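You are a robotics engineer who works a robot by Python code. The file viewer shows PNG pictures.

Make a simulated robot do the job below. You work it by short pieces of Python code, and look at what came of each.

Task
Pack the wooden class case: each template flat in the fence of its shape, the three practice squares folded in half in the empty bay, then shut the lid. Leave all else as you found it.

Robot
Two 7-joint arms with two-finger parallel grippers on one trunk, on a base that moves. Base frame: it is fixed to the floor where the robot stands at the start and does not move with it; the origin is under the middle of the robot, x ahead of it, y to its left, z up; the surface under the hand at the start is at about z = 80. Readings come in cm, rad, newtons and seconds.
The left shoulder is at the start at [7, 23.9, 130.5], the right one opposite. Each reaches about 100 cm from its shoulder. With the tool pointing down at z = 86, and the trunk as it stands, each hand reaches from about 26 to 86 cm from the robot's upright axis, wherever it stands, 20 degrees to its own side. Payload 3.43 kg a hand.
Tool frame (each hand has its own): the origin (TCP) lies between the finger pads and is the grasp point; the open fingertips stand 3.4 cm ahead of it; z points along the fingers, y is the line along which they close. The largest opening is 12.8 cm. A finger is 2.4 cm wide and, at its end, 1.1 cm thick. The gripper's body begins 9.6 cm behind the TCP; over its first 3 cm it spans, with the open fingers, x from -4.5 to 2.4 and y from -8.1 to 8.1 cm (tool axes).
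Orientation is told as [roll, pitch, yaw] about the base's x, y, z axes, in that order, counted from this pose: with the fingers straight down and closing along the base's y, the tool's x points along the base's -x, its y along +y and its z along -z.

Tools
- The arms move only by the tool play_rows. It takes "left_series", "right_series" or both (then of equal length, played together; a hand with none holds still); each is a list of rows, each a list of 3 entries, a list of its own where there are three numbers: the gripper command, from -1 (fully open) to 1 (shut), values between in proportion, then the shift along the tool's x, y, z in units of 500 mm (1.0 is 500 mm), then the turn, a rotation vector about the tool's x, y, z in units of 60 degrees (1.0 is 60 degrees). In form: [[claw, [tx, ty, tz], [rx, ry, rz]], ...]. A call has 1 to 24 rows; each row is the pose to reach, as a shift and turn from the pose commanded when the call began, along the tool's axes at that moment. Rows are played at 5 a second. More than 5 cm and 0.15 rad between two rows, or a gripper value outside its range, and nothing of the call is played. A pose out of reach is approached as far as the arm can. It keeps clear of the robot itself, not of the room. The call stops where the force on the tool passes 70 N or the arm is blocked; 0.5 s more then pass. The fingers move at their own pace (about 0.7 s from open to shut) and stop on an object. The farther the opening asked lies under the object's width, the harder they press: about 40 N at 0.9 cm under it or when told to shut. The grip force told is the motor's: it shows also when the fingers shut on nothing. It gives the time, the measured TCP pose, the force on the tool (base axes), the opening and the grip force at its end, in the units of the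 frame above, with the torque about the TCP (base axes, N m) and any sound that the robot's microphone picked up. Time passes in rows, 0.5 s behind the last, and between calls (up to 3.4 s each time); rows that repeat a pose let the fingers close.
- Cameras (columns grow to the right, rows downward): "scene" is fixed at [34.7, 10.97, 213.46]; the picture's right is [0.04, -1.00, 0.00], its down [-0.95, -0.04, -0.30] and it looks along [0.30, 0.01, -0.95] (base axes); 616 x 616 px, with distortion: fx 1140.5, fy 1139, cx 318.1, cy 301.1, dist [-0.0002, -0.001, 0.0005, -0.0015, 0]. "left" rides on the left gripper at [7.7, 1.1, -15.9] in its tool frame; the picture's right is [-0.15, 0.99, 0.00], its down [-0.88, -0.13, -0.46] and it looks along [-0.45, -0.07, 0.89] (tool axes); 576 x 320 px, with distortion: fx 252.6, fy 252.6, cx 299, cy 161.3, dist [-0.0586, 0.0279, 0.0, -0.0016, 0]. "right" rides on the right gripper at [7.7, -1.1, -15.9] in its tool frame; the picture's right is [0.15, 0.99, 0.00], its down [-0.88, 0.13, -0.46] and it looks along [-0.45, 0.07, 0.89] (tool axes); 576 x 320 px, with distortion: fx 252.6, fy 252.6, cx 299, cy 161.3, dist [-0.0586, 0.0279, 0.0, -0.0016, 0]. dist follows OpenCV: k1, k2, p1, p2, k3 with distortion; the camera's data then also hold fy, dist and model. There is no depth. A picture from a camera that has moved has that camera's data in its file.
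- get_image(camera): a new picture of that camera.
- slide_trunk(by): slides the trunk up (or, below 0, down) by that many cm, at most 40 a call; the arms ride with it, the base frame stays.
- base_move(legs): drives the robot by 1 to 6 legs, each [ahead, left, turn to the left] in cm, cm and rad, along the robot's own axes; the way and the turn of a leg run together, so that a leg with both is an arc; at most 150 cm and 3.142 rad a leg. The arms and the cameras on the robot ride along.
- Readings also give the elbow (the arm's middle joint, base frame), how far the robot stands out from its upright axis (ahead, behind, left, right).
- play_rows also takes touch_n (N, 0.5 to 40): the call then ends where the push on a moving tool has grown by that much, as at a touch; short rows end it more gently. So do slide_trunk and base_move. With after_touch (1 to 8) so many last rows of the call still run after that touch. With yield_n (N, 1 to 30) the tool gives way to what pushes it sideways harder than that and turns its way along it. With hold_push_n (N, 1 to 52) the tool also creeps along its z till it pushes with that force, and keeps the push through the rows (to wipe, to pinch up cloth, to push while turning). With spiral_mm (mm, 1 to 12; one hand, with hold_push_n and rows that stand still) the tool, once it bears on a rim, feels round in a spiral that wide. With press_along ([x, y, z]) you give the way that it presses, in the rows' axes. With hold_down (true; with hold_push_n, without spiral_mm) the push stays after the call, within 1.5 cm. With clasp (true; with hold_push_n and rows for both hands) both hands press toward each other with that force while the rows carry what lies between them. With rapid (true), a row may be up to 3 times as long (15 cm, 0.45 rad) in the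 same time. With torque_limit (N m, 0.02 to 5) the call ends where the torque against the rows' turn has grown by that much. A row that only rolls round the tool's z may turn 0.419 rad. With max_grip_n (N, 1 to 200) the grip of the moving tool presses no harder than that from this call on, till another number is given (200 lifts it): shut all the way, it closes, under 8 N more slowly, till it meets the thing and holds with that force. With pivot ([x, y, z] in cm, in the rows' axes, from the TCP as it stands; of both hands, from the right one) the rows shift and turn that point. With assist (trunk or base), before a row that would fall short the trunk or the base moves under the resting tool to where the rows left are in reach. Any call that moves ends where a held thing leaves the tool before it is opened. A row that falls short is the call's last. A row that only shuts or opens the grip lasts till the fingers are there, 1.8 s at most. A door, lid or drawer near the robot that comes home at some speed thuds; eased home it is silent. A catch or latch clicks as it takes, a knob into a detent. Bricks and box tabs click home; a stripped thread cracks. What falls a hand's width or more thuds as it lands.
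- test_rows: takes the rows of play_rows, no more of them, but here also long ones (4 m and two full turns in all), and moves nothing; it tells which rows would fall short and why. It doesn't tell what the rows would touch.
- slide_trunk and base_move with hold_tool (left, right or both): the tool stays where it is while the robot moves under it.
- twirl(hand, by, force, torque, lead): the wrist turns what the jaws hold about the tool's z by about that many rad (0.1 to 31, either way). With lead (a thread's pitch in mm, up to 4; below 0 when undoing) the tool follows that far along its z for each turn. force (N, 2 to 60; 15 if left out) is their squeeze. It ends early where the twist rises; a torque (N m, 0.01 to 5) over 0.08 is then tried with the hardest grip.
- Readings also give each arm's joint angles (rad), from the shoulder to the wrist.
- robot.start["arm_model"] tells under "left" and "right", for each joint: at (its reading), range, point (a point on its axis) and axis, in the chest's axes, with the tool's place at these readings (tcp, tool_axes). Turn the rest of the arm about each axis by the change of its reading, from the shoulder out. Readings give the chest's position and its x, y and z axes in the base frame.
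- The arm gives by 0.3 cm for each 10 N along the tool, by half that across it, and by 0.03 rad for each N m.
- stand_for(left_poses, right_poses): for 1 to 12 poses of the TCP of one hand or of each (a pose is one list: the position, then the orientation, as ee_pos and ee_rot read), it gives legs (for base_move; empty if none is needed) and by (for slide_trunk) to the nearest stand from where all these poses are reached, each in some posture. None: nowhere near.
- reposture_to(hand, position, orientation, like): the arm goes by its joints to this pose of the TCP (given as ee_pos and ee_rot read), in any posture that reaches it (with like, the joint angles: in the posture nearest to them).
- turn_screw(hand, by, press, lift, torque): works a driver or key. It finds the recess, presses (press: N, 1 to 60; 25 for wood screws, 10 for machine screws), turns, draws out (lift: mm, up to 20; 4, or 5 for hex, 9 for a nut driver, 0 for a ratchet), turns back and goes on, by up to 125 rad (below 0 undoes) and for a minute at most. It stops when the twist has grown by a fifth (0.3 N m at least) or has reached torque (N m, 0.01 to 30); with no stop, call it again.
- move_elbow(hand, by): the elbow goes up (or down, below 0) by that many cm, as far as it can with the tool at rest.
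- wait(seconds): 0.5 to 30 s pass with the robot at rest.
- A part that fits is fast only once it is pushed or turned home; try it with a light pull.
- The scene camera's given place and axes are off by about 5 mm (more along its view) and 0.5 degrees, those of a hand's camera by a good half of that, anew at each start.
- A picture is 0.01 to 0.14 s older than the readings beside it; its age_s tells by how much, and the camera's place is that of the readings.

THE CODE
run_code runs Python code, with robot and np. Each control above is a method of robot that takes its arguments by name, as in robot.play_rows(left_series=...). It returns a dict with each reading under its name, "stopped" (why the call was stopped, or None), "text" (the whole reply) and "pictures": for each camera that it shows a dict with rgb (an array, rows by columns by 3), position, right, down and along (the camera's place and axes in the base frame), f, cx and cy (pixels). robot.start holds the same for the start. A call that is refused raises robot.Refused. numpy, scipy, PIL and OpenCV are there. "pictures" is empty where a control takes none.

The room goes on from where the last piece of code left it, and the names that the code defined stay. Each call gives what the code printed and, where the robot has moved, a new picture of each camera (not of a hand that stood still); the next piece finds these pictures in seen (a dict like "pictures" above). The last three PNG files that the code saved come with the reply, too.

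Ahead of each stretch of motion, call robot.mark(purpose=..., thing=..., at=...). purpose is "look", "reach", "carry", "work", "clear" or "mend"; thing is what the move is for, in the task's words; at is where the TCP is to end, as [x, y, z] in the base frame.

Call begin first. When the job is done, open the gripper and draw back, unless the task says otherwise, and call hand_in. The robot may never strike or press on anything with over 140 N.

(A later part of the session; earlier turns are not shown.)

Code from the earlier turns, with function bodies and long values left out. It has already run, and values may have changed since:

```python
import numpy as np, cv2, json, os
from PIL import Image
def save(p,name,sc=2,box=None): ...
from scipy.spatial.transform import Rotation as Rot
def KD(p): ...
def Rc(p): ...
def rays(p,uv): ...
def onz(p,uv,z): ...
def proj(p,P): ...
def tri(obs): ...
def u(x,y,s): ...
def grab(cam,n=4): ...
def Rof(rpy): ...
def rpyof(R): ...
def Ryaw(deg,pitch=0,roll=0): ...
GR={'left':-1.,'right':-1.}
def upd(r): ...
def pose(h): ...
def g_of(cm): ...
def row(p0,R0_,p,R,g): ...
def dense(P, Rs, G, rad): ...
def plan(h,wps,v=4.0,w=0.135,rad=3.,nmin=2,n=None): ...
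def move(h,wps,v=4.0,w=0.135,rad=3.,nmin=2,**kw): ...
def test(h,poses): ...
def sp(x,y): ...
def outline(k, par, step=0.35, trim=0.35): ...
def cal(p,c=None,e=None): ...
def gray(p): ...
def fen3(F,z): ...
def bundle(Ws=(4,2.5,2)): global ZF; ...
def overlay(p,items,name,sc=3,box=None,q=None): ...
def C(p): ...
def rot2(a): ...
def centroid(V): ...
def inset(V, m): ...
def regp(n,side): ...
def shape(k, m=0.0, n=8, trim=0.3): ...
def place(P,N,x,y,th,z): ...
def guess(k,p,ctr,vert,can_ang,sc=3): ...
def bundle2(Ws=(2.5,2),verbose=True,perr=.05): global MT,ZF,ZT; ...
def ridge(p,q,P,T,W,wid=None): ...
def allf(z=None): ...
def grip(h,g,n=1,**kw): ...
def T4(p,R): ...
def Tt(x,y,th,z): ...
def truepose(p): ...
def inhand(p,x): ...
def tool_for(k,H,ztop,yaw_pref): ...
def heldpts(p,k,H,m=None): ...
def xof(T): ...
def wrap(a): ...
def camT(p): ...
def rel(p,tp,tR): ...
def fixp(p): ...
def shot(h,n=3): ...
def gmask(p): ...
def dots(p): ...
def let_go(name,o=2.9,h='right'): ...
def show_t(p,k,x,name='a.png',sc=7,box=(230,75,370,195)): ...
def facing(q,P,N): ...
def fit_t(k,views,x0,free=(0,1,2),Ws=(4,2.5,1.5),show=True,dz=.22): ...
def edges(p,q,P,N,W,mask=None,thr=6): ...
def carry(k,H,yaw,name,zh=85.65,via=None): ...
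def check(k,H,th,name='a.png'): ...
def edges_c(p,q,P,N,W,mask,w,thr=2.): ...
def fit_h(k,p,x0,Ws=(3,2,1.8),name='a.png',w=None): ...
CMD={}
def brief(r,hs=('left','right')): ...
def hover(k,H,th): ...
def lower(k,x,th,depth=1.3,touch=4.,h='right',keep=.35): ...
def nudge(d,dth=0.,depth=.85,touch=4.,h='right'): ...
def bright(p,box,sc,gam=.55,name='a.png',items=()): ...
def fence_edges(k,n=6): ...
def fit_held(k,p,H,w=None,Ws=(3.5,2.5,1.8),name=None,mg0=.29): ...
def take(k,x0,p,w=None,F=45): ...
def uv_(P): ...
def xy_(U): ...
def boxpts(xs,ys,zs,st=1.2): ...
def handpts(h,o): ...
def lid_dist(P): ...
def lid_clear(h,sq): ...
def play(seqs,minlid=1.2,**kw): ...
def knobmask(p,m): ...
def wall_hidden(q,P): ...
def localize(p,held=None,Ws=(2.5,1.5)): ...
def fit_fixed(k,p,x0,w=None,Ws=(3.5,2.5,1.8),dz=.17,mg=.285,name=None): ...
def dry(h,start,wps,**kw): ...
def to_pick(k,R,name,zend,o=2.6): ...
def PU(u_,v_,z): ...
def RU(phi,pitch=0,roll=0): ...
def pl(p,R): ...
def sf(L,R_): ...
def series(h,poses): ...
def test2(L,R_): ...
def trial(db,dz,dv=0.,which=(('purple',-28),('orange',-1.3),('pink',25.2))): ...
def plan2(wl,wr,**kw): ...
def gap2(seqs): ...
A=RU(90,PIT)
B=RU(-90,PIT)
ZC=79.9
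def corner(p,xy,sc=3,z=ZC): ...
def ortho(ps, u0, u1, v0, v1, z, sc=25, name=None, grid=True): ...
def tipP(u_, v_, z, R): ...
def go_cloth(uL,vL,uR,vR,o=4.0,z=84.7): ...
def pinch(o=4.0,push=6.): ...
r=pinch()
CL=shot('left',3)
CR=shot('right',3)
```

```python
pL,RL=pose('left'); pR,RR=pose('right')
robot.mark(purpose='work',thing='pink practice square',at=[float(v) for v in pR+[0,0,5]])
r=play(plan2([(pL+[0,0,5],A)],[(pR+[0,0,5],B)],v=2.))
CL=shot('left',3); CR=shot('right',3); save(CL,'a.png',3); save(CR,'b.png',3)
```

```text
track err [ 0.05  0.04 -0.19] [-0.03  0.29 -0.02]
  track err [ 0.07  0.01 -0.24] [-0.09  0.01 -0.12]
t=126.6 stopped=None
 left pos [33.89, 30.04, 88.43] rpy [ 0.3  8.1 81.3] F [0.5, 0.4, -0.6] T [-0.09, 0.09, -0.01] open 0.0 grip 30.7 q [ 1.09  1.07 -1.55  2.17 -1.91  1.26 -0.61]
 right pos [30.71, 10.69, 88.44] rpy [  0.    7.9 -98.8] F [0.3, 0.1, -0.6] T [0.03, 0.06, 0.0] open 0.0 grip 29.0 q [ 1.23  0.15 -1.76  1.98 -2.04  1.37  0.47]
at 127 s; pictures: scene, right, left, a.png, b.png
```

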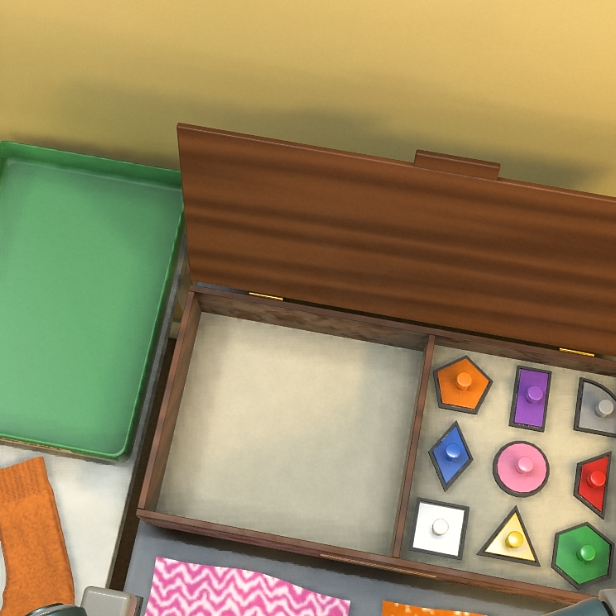

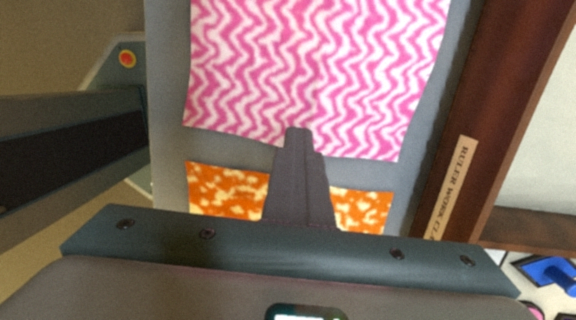

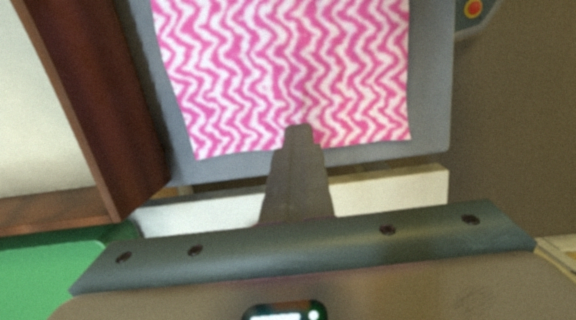

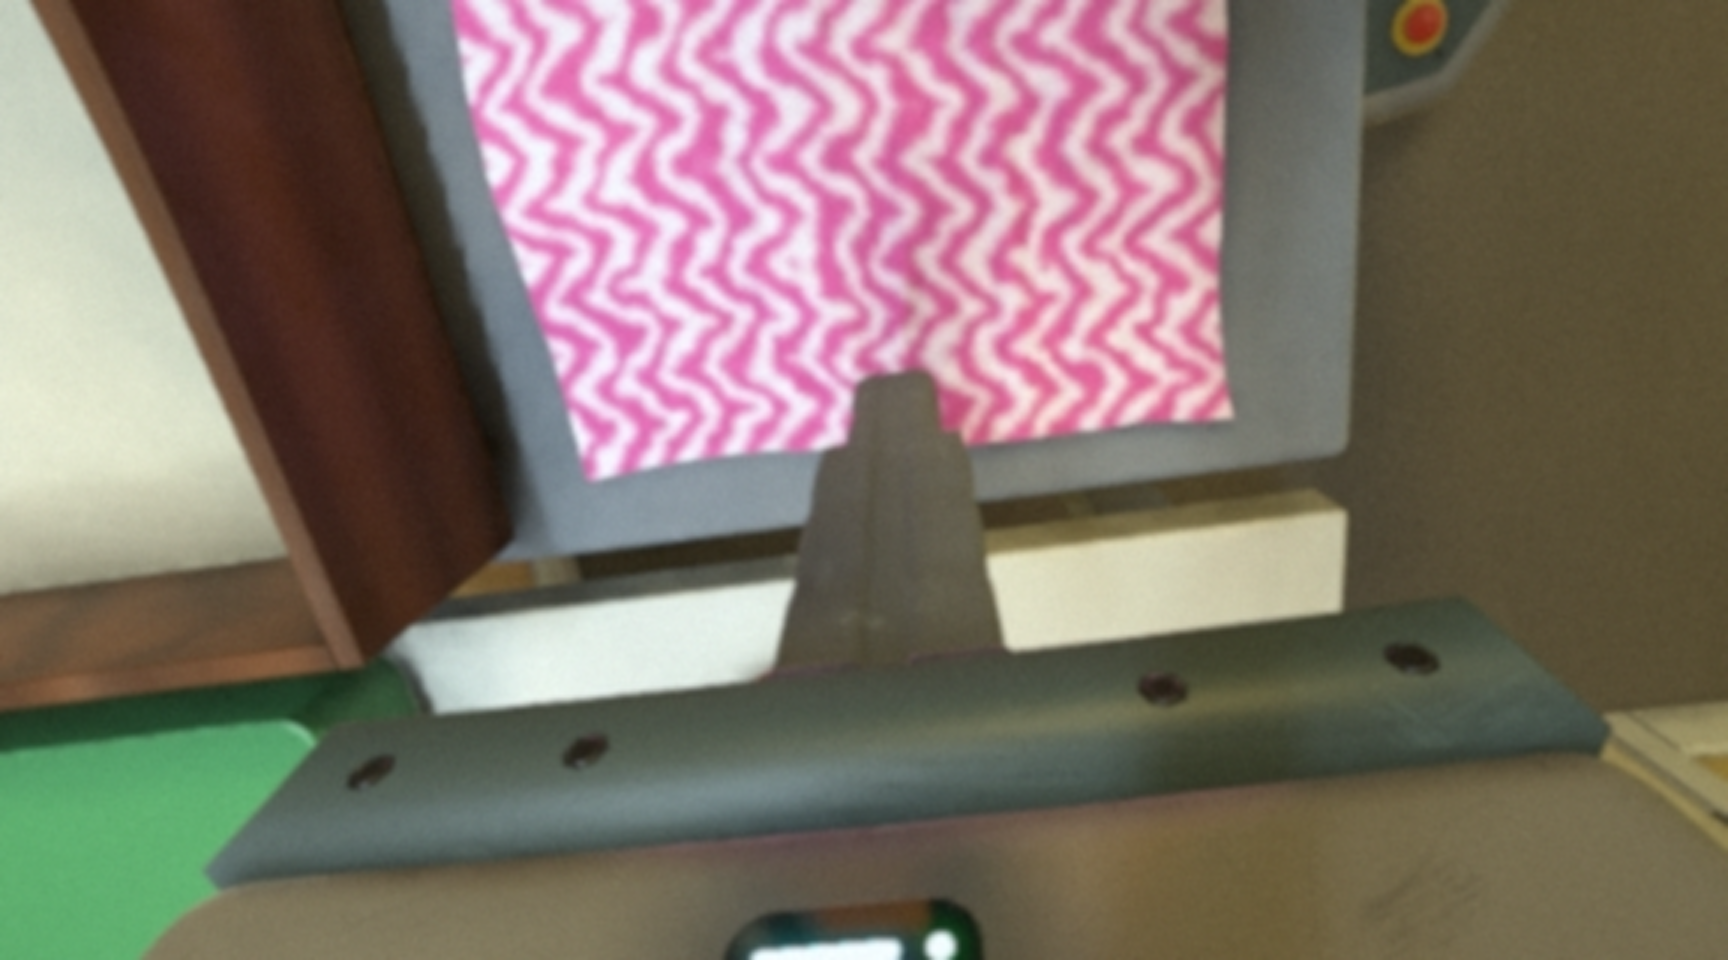

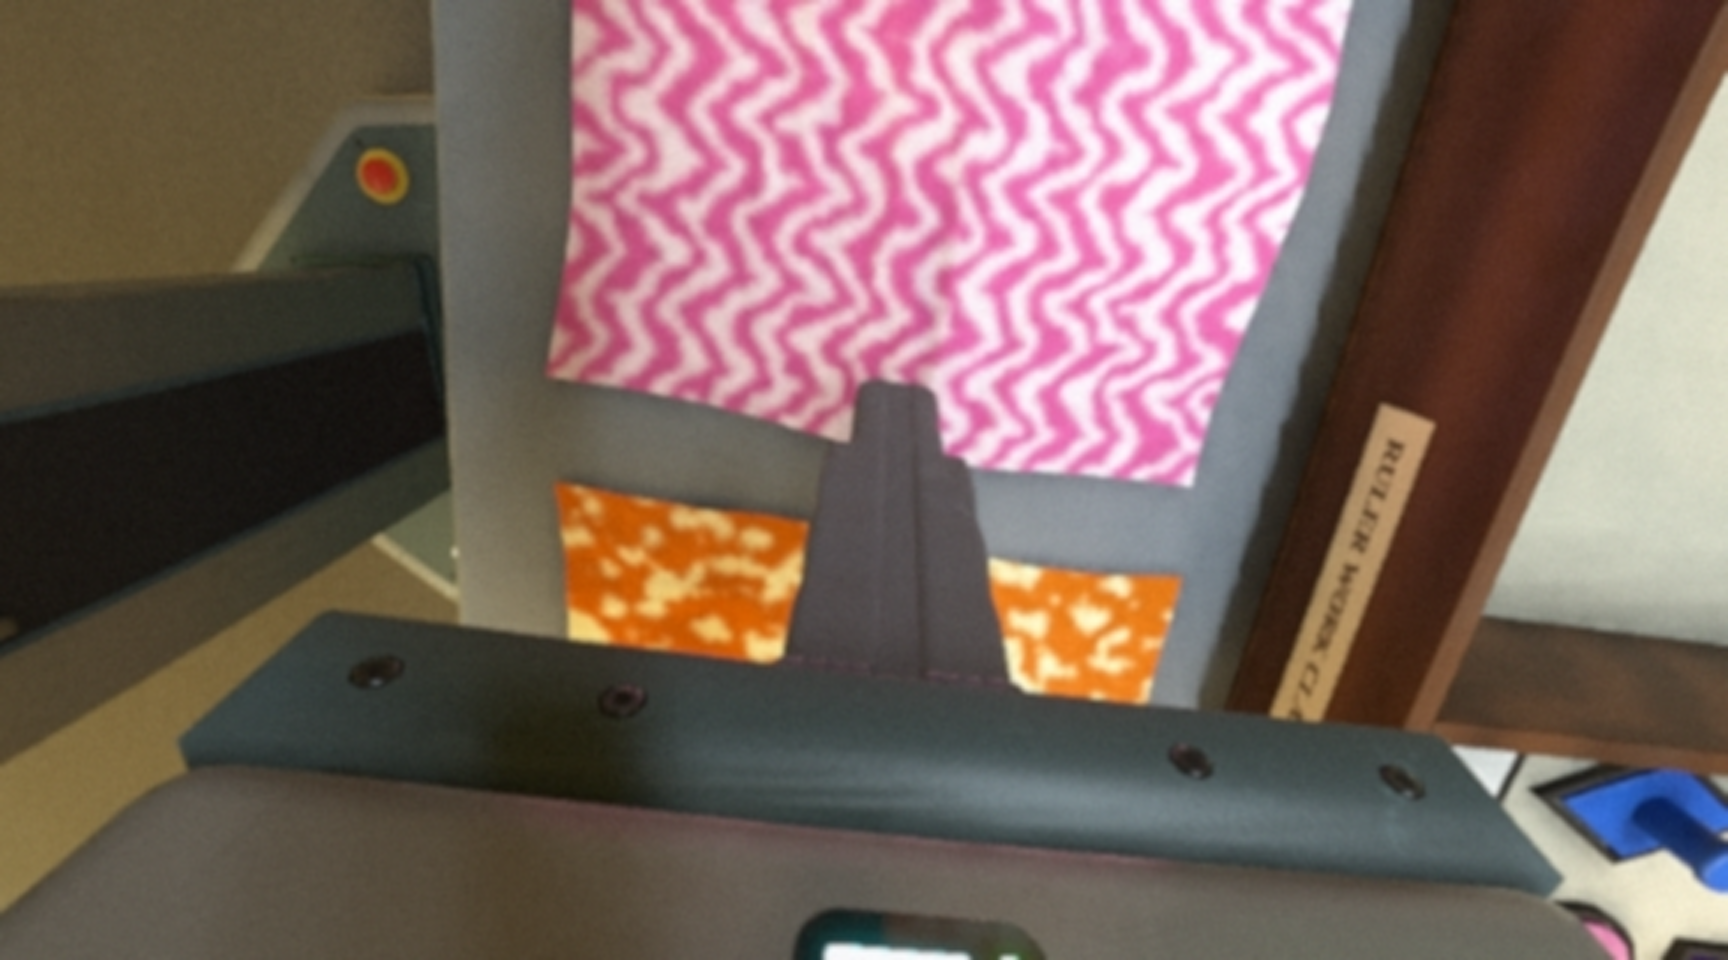

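```python
CMD.clear()
robot.mark(purpose='mend',thing='pink practice square',at=[float(v) for v in tipP(28.9,15.5,83.7,B)])
r=play(plan2([(tipP(29.1,34.5,86,A),A,g_of(5.)),(tipP(29.1,34.5,83.75,A),A,g_of(5.))],[(tipP(28.9,15.5,86,B),B,g_of(5.)),(tipP(28.9,15.5,83.8,B),B,g_of(5.))],v=1.3))
def pinch(o=5.0,push=8.,n=4):
    z=[[0,0,0],[0,0,0]]; rows=[[g_of(o)]+z]*n+[[g_of(o*.75)]+z,[g_of(o*.5)]+z,[g_of(o*.28)]+z,[1.]+z,[1.]+z]
    r=upd(robot.play_rows(left_series=rows,right_series=rows,hold_push_n=push,max_grip_n=45)); GR['left']=GR['right']=1.; CMD.clear(); brief(r); print(r.get('left_mean force'),r.get('right_mean force')); return r
r=pinch()
CL=shot('left',3); CR=shot('right',3); _=ortho([CL,CR],14,44,10,40,ZC,name='a.png')
```

```text
track err [-0.04 -0.01 -0.06] [-0.09 -0.1   0.04]
  track err [-0.01 -0.03  0.02] [0.33 0.12 0.42]
t=128.3 stopped=None
 left pos [34.03, 30.15, 83.69] rpy [-0.1  8.1 81.3] F [0.1, 0.0, 0.1] T [0.0, 0.02, 0.02] open 5.02 grip 0.1 q [ 1.01  1.04 -1.57  2.09 -1.99  1.18 -0.63]
 right pos [30.83, 10.44, 83.82] rpy [ -0.2   8.3 -98.3] F [0.3, 0.4, 0.4] T [-0.07, 0.05, 0.03] open 5.02 grip 0.1 q [ 1.16  0.16 -1.81  1.91 -2.11  1.31  0.42]
t=136.3 stopped=None
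 left pos [34.1, 30.07, 83.63] rpy [ 0.   8.  81.4] F [-0.9, 1.2, 8.1] T [0.01, 0.08, 0.02] open 0.68 grip 12.8 q [ 1.01  1.04 -1.57  2.09 -1.99  1.19 -0.63]
 right pos [30.84, 10.58, 83.68] rpy [  0.1   8.1 -98.4] F [1.3, -0.7, 7.9] T [-0.09, 0.06, 0.03] open 0.19 grip 39.7 q [ 1.16  0.15 -1.8   1.9  -2.12  1.31  0.42]
[-0.74, 1.13, 7.84] [0.66, -0.99, 7.76]
at 136 s; pictures: scene, right, left, a.png
```

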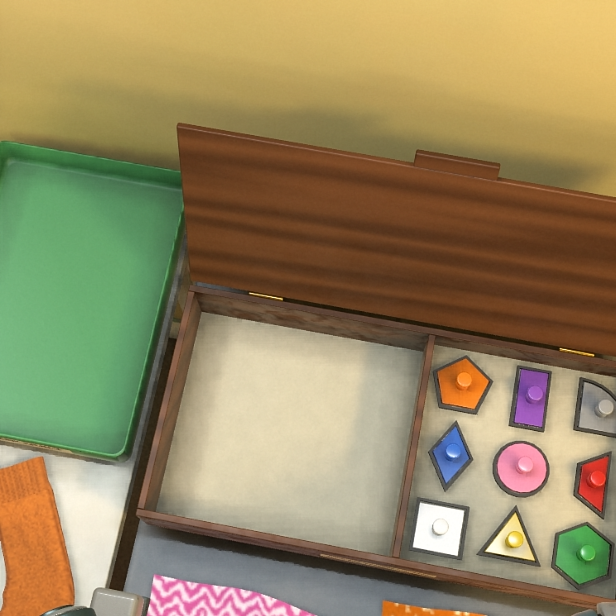

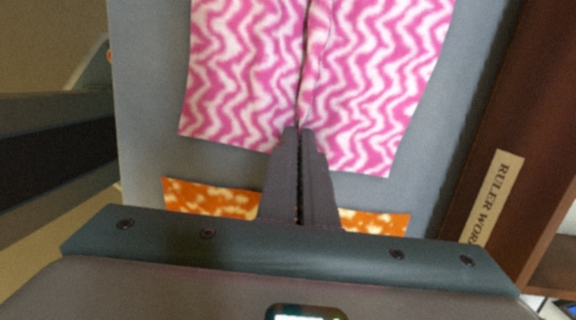

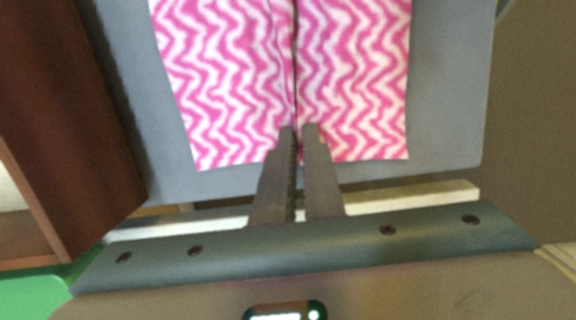

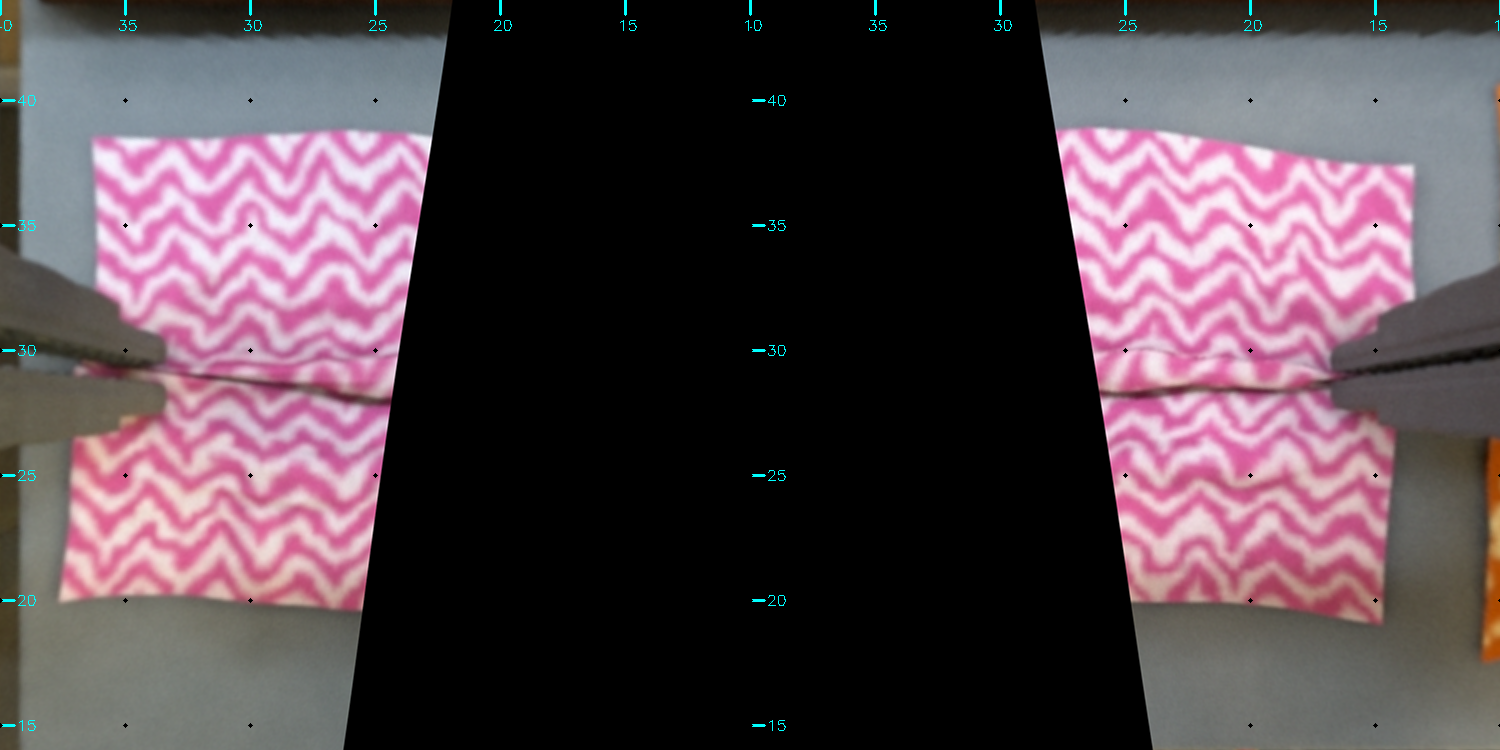

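```python
pL,RL=pose('left'); pR,RR=pose('right')
robot.mark(purpose='work',thing='pink practice square',at=[float(v) for v in pR+[0,0,.6]])
r=play({'left':[(pL+[0,0,z],RL,1.) for z in(.3,.45,.55)],'right':[(pR+[0,0,z],RR,1.) for z in(.3,.45,.55)]})
CL=shot('left',3); CR=shot('right',3); save(CL,'b.png',6,(220,40,380,200)); save(CR,'c.png',6,(220,40,380,200))
```

```text
track err [-0.03  0.01 -0.28] [-0.15  0.14 -0.13]
  track err [ 0.02 -0.05 -0.28] [ 0.02  0.11 -0.1 ]
t=137.6 stopped=None
 left pos [34.07, 30.08, 83.9] rpy [ 0.1  8.2 81.3] F [0.1, -1.3, -0.4] T [0.01, 0.04, -0.01] open 0.21 grip 39.9 q [ 1.01  1.04 -1.57  2.09 -1.98  1.19 -0.63]
 right pos [30.86, 10.53, 83.95] rpy [  0.    8.1 -98.5] F [-0.2, 1.0, 0.2] T [0.02, -0.05, 0.01] open 0.19 grip 40.5 q [ 1.16  0.15 -1.8   1.91 -2.11  1.32  0.42]
at 138 s; pictures: scene, left, b.png, c.png
```

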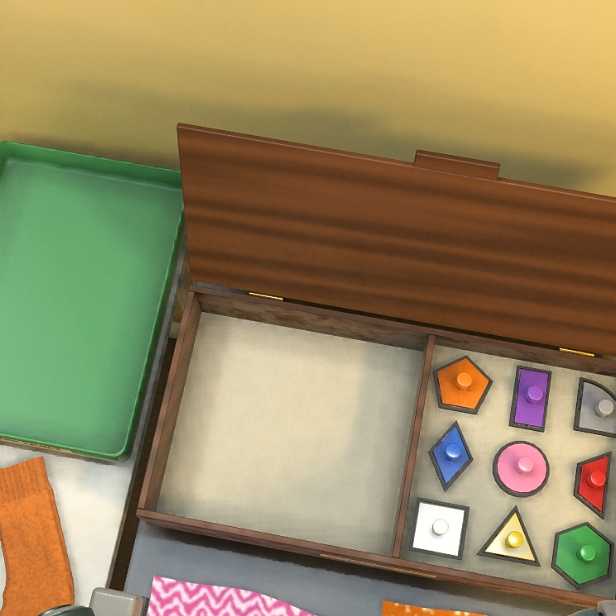

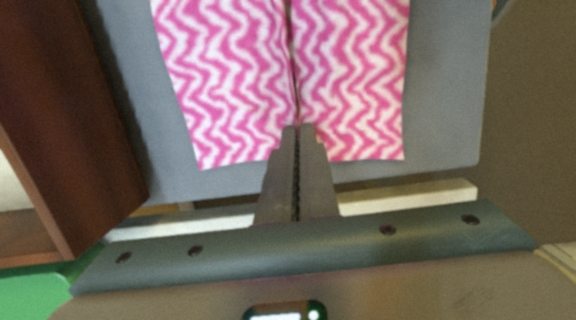

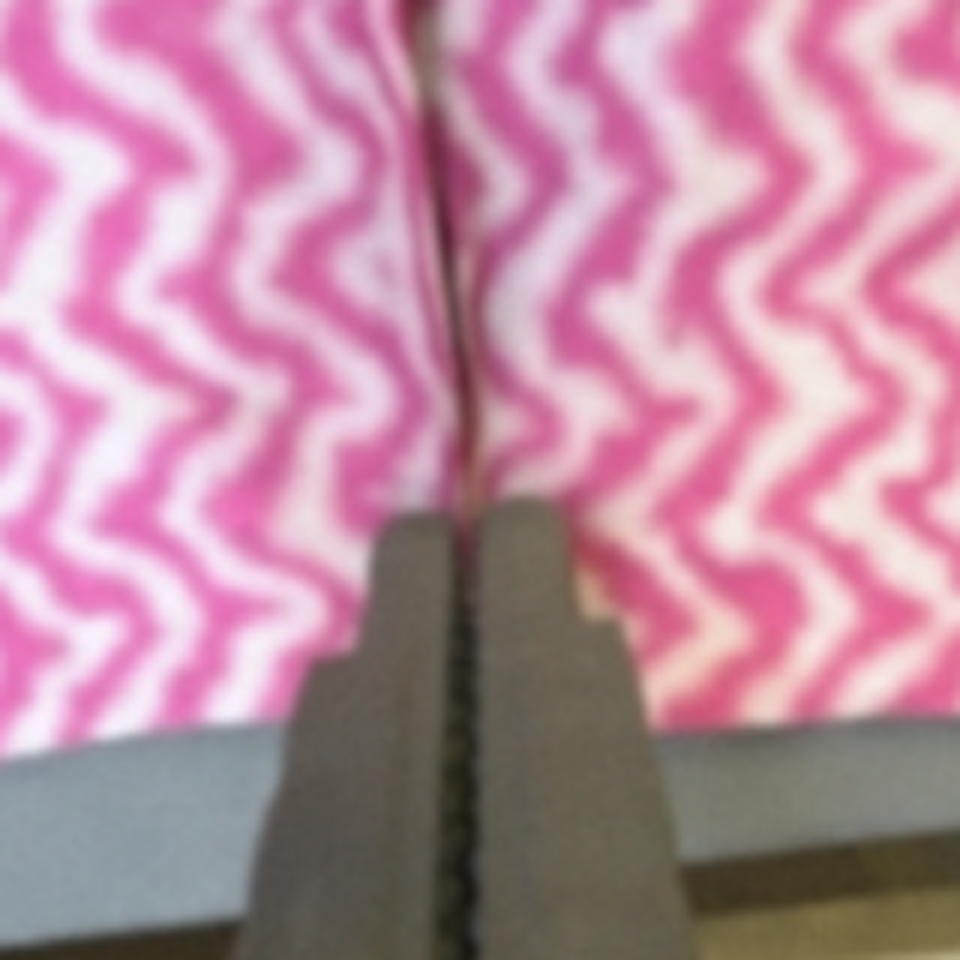

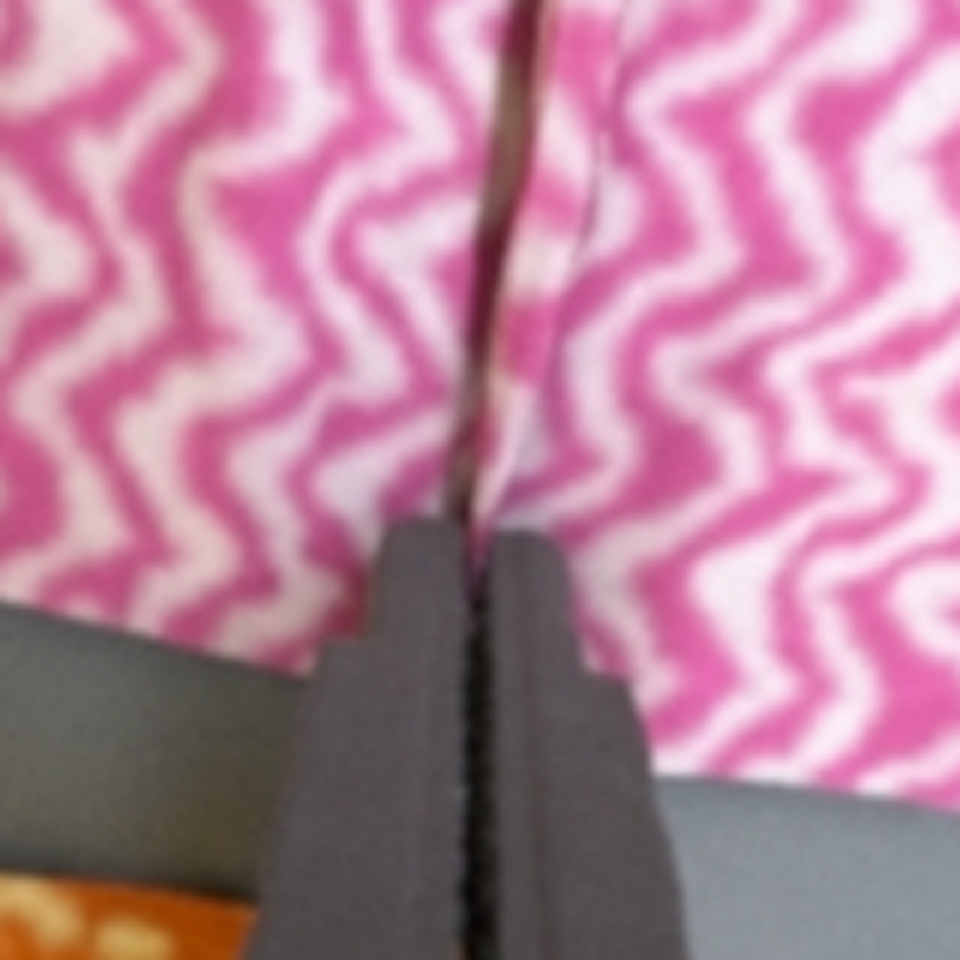

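```python
CMD.clear()
def both(offs,v=3.,rad=4.,g=None,**kw):
    # the same way, in the case's axes, for both hands, from where they stand
    (pL,RL),(pR,RR)=[CMD.get(h) or pose(h) for h in('left','right')]
    return play(plan2([(pL+xy_(o),A,g) for o in offs],[(pR+xy_(o),B,g) for o in offs],v=v,rad=rad),**kw)
robot.mark(purpose='work',thing='pink practice square',at=[float(v) for v in pose('right')[0]+xy_([4,0,18])])
r=both([(0,0,11),(4,0,18)],v=2.2)
CL=shot('left',3); CR=shot('right',3); save(CL,'a.png',3); save(CR,'b.png',3)
```

```text
track err [-0.08 -0.06  0.03] [ 0.05 -0.29  0.06]
  track err [-0.04 -0.03 -0.03] [0.09 0.1  0.36]
t=140.4 stopped=None
 left pos [37.94, 29.41, 101.93] rpy [-0.3  7.9 81.3] F [0.0, -1.0, -0.1] T [0.02, 0.02, -0.01] open 0.21 grip 40.0 q [ 1.32  1.06 -1.41  2.18 -1.64  1.48 -0.61]
 right pos [34.77, 9.89, 101.92] rpy [ -0.1   8.1 -98.4] F [0.2, 0.6, -0.5] T [0.06, 0.03, 0.02] open 0.19 grip 40.2 q [ 1.43  0.18 -1.57  2.01 -1.77  1.48  0.4 ]
at 141 s; pictures: scene, right, left, a.png, b.png
```

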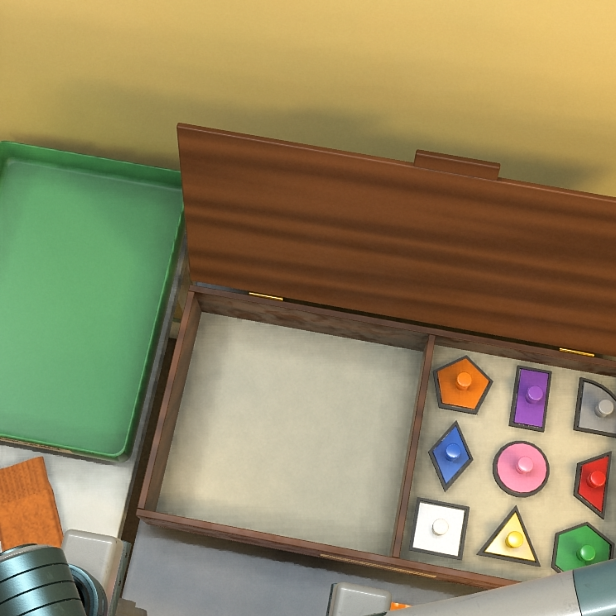

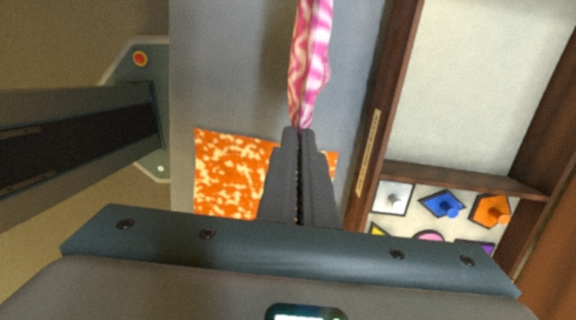

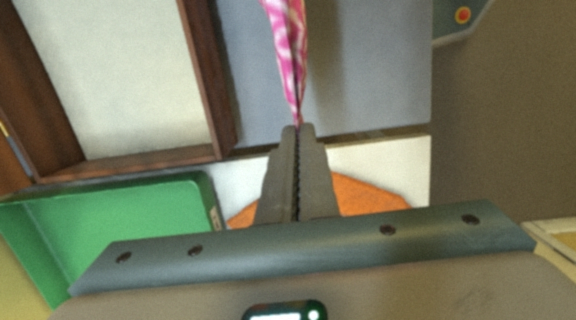

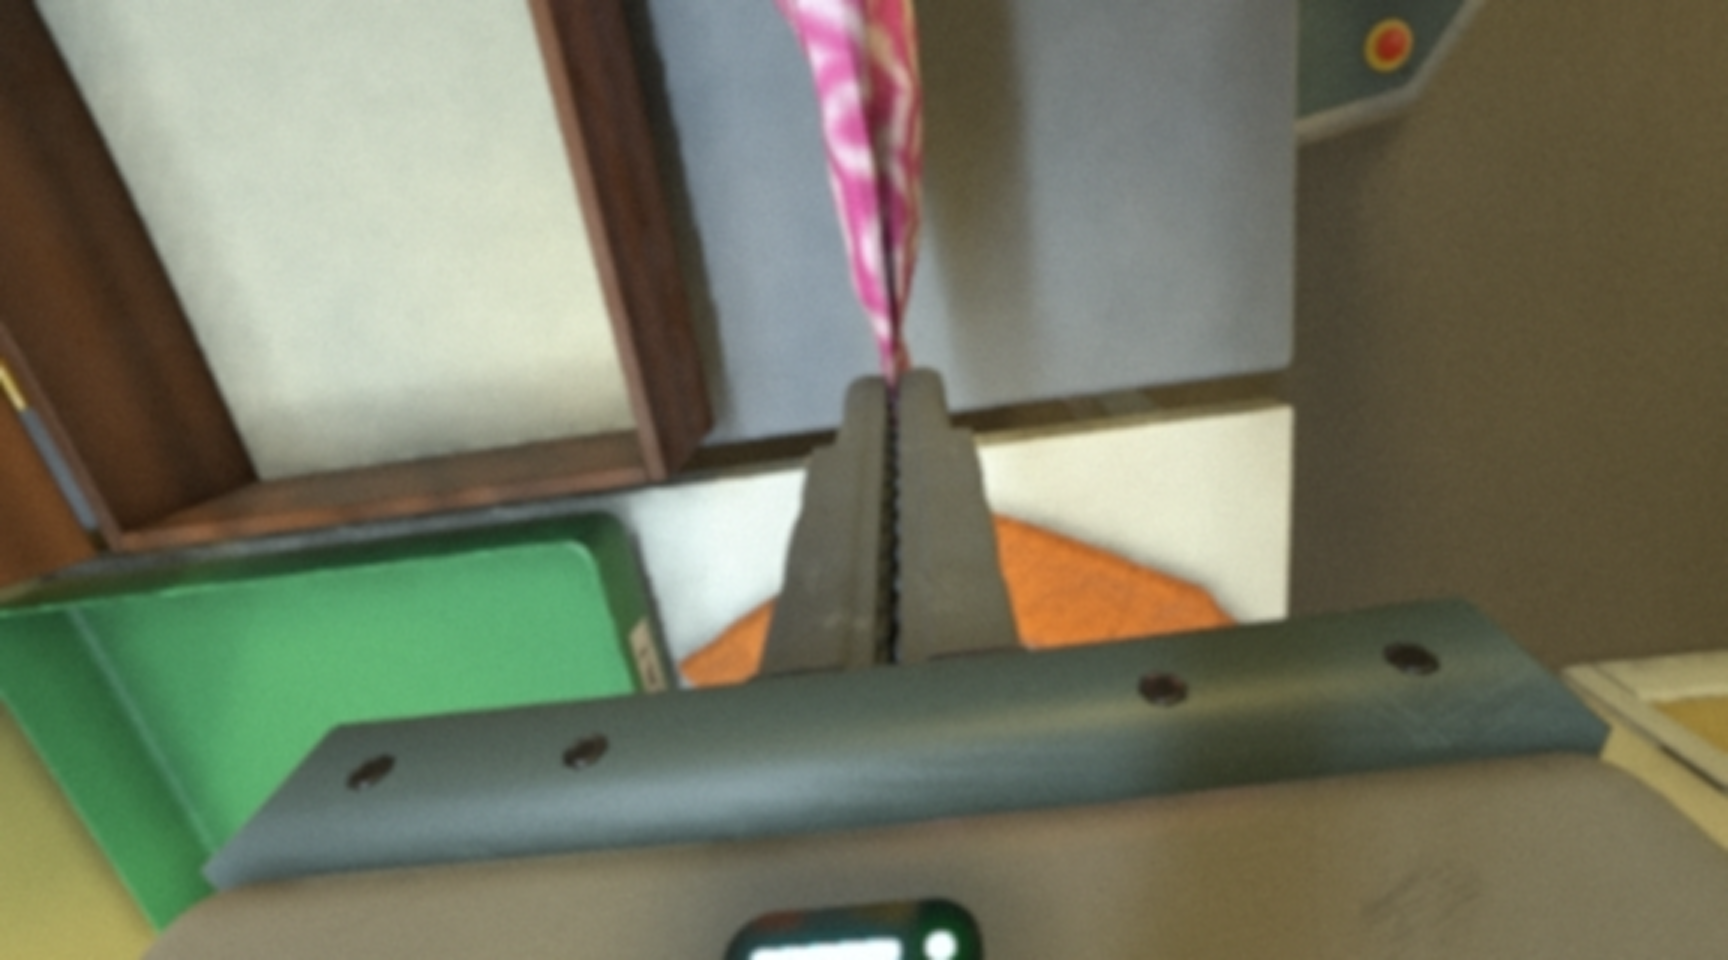

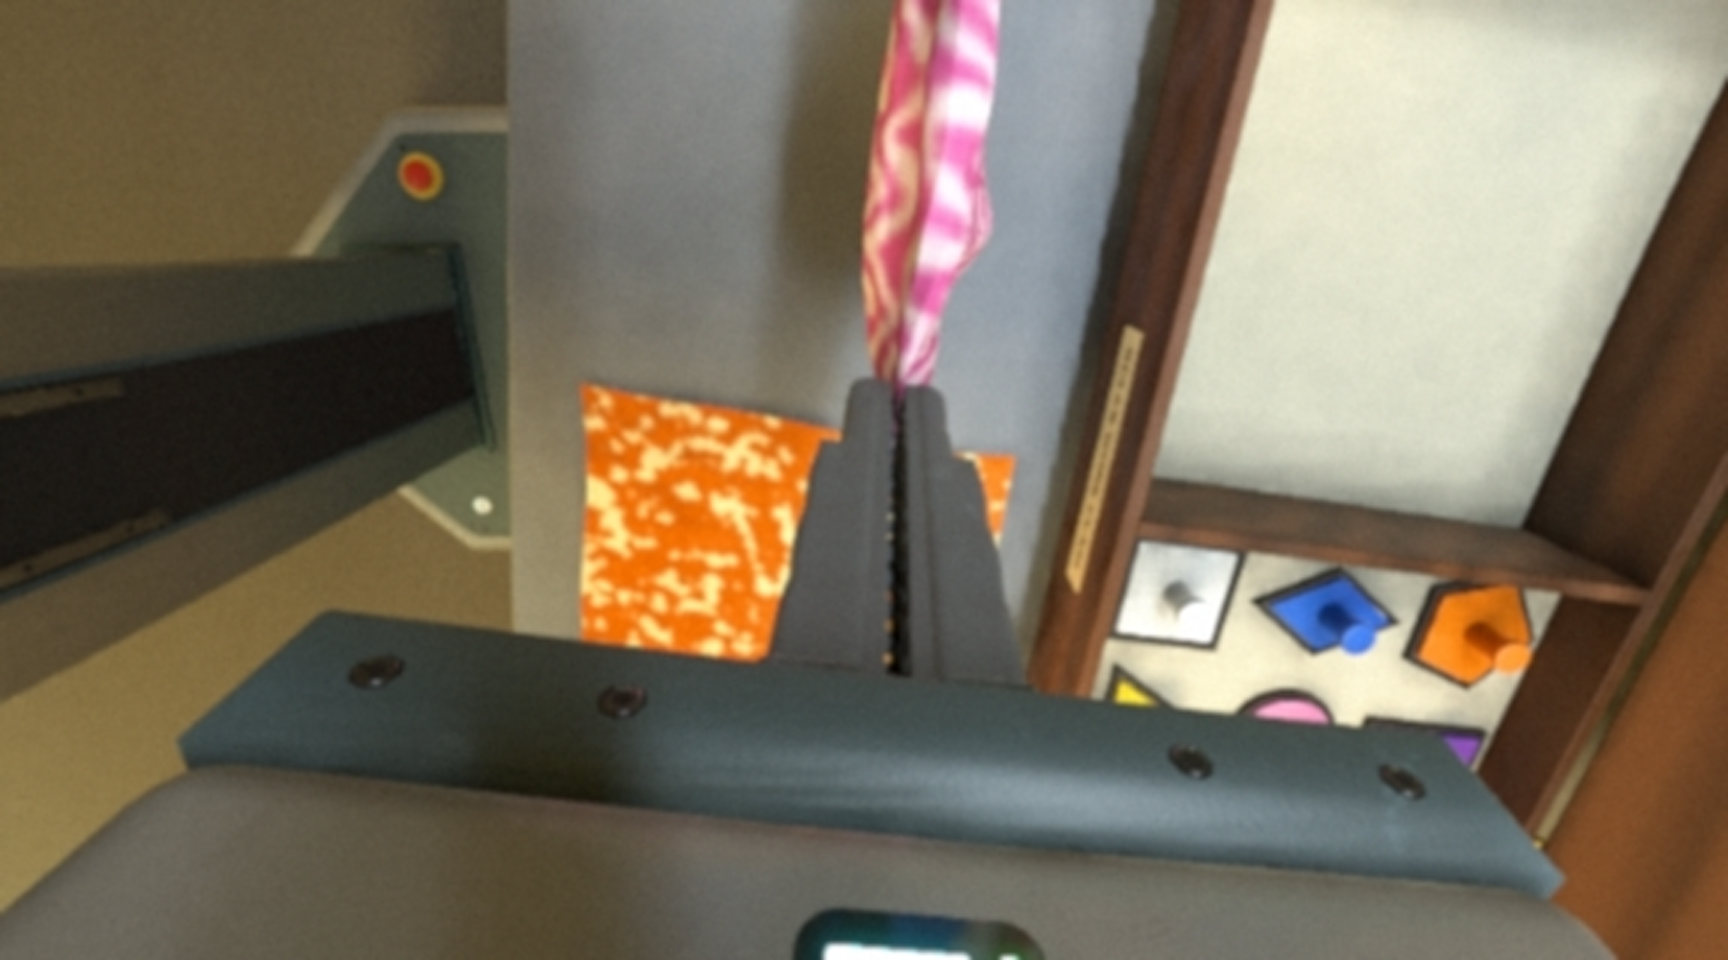

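```python
VAX=xy_([0,1.,0])
def lean(R,deg): return Rot.from_rotvec(-np.radians(deg)*VAX).as_matrix()@R
def tips():
    return [uv_(p+R@[0,0,3.4]) for p,R in[CMD.get(h) or pose(h) for h in('left','right')]]
def wp2(pts,half,g=None):
    wl=[];wr=[]
    for u_,v_,z,deg in pts:
        for w,R,s in((wl,A,1),(wr,B,-1)):
            Rl=lean(R,deg); w.append((xy_(np.array([u_,v_,z])+s*half)-Rl@[0,0,3.4],Rl,g))
    return wl,wr
tl,tr=tips(); HALF=(tl-tr)/2; print(tl,tr); HALF=np.array([0,np.linalg.norm(HALF),0])
VB=24.05
way=[(41,24.6,101,5),(60,VB,100.5,22),(63.8,VB,92,25)]; lay=[(62.8,VB,89.8,26),(54.2,VB,82.5,30),(53,VB,82.2,30)]
wl,wr=wp2(way+lay,HALF); print(test2([w[:2] for w in wl],[w[:2] for w in wr]))
def case_clear(h,sq):
    # least distance of the hand's points to the case's walls
    out=[]
    for p,R,g in sq:
        U=uv_(p+handpts(h,6.4*(1-g))@R.T); d=[]
        for u0,u1,v0,v1 in((44.1,45.,-15.3,38.6),(70.1,71.2,-15.3,38.6),(44.1,71,37.7,38.6),(44.1,71,9.3,10.4),(44.1,71,-15.3,-14.4)):
            e=np.c_[np.maximum(np.maximum(u0-U[:,0],U[:,0]-u1),0),np.maximum(np.maximum(v0-U[:,1],U[:,1]-v1),0),np.maximum(U[:,2]-88.7,0)]; d.append(np.linalg.norm(e,axis=1).min())
        out.append(min(d))
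    return round(min(out),1)
sq=plan2(*wp2(way+lay,HALF),v=3.)
print(gap2(sq),[(lid_clear(h,sq[h]),case_clear(h,sq[h])) for h in sq])
```

```text
[33.12 34.42 98.53] [32.91 15.56 98.58]
every row is in reach
3.9 [((np.float64(7.3), 12, 19), np.float64(1.7)), ((np.float64(7.3), 12, 19), np.float64(1.7))]
at 141 s; pictures: scene
```

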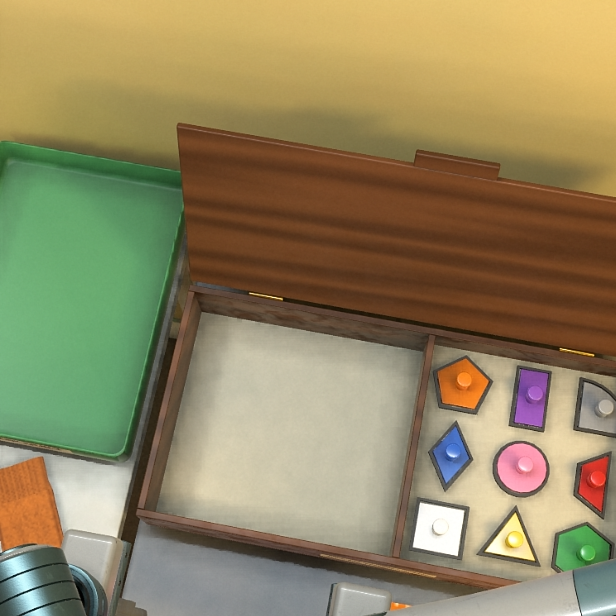

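```python
robot.mark(purpose='carry',thing='pink practice square',at=[float(v) for v in wp2(lay,HALF)[1][-1][0]])
r=play(plan2(*wp2(way,HALF),v=3.,rad=5))
CL=shot('left',3); CR=shot('right',3); S4=shot('scene',3); save(CL,'a.png',2); save(CR,'b.png',2); save(S4,'c.png',3,(100,270,480,616)); print(tips())
```

```text
track err [-0.05 -0.05  0.13] [ 0.3  -0.35 -0.15]
  track err [-0.01  0.02 -0.01] [ 0.13 -0.12  0.02]
t=143.8 stopped=None
 left pos [66.75, 24.06, 95.18] rpy [-25.5   6.9  77.7] F [0.7, 0.8, -1.1] T [-0.24, 0.1, -0.09] open 0.21 grip 40.2 q [ 1.23  0.68 -1.39  1.46 -1.99  1.07 -0.94]
 right pos [63.79, 4.54, 95.04] rpy [ 25.3   7.4 -95.3] F [1.3, 0.1, -0.9] T [0.07, 0.16, 0.09] open 0.19 grip 40.1 q [ 1.39  0.2  -1.68  1.4  -2.15  1.2  -0.1 ]
[array([63.8 , 33.48, 92.  ]), array([63.8 , 14.62, 92.  ])]
at 144 s; pictures: scene, right, left, a.png, b.png, c.png
```

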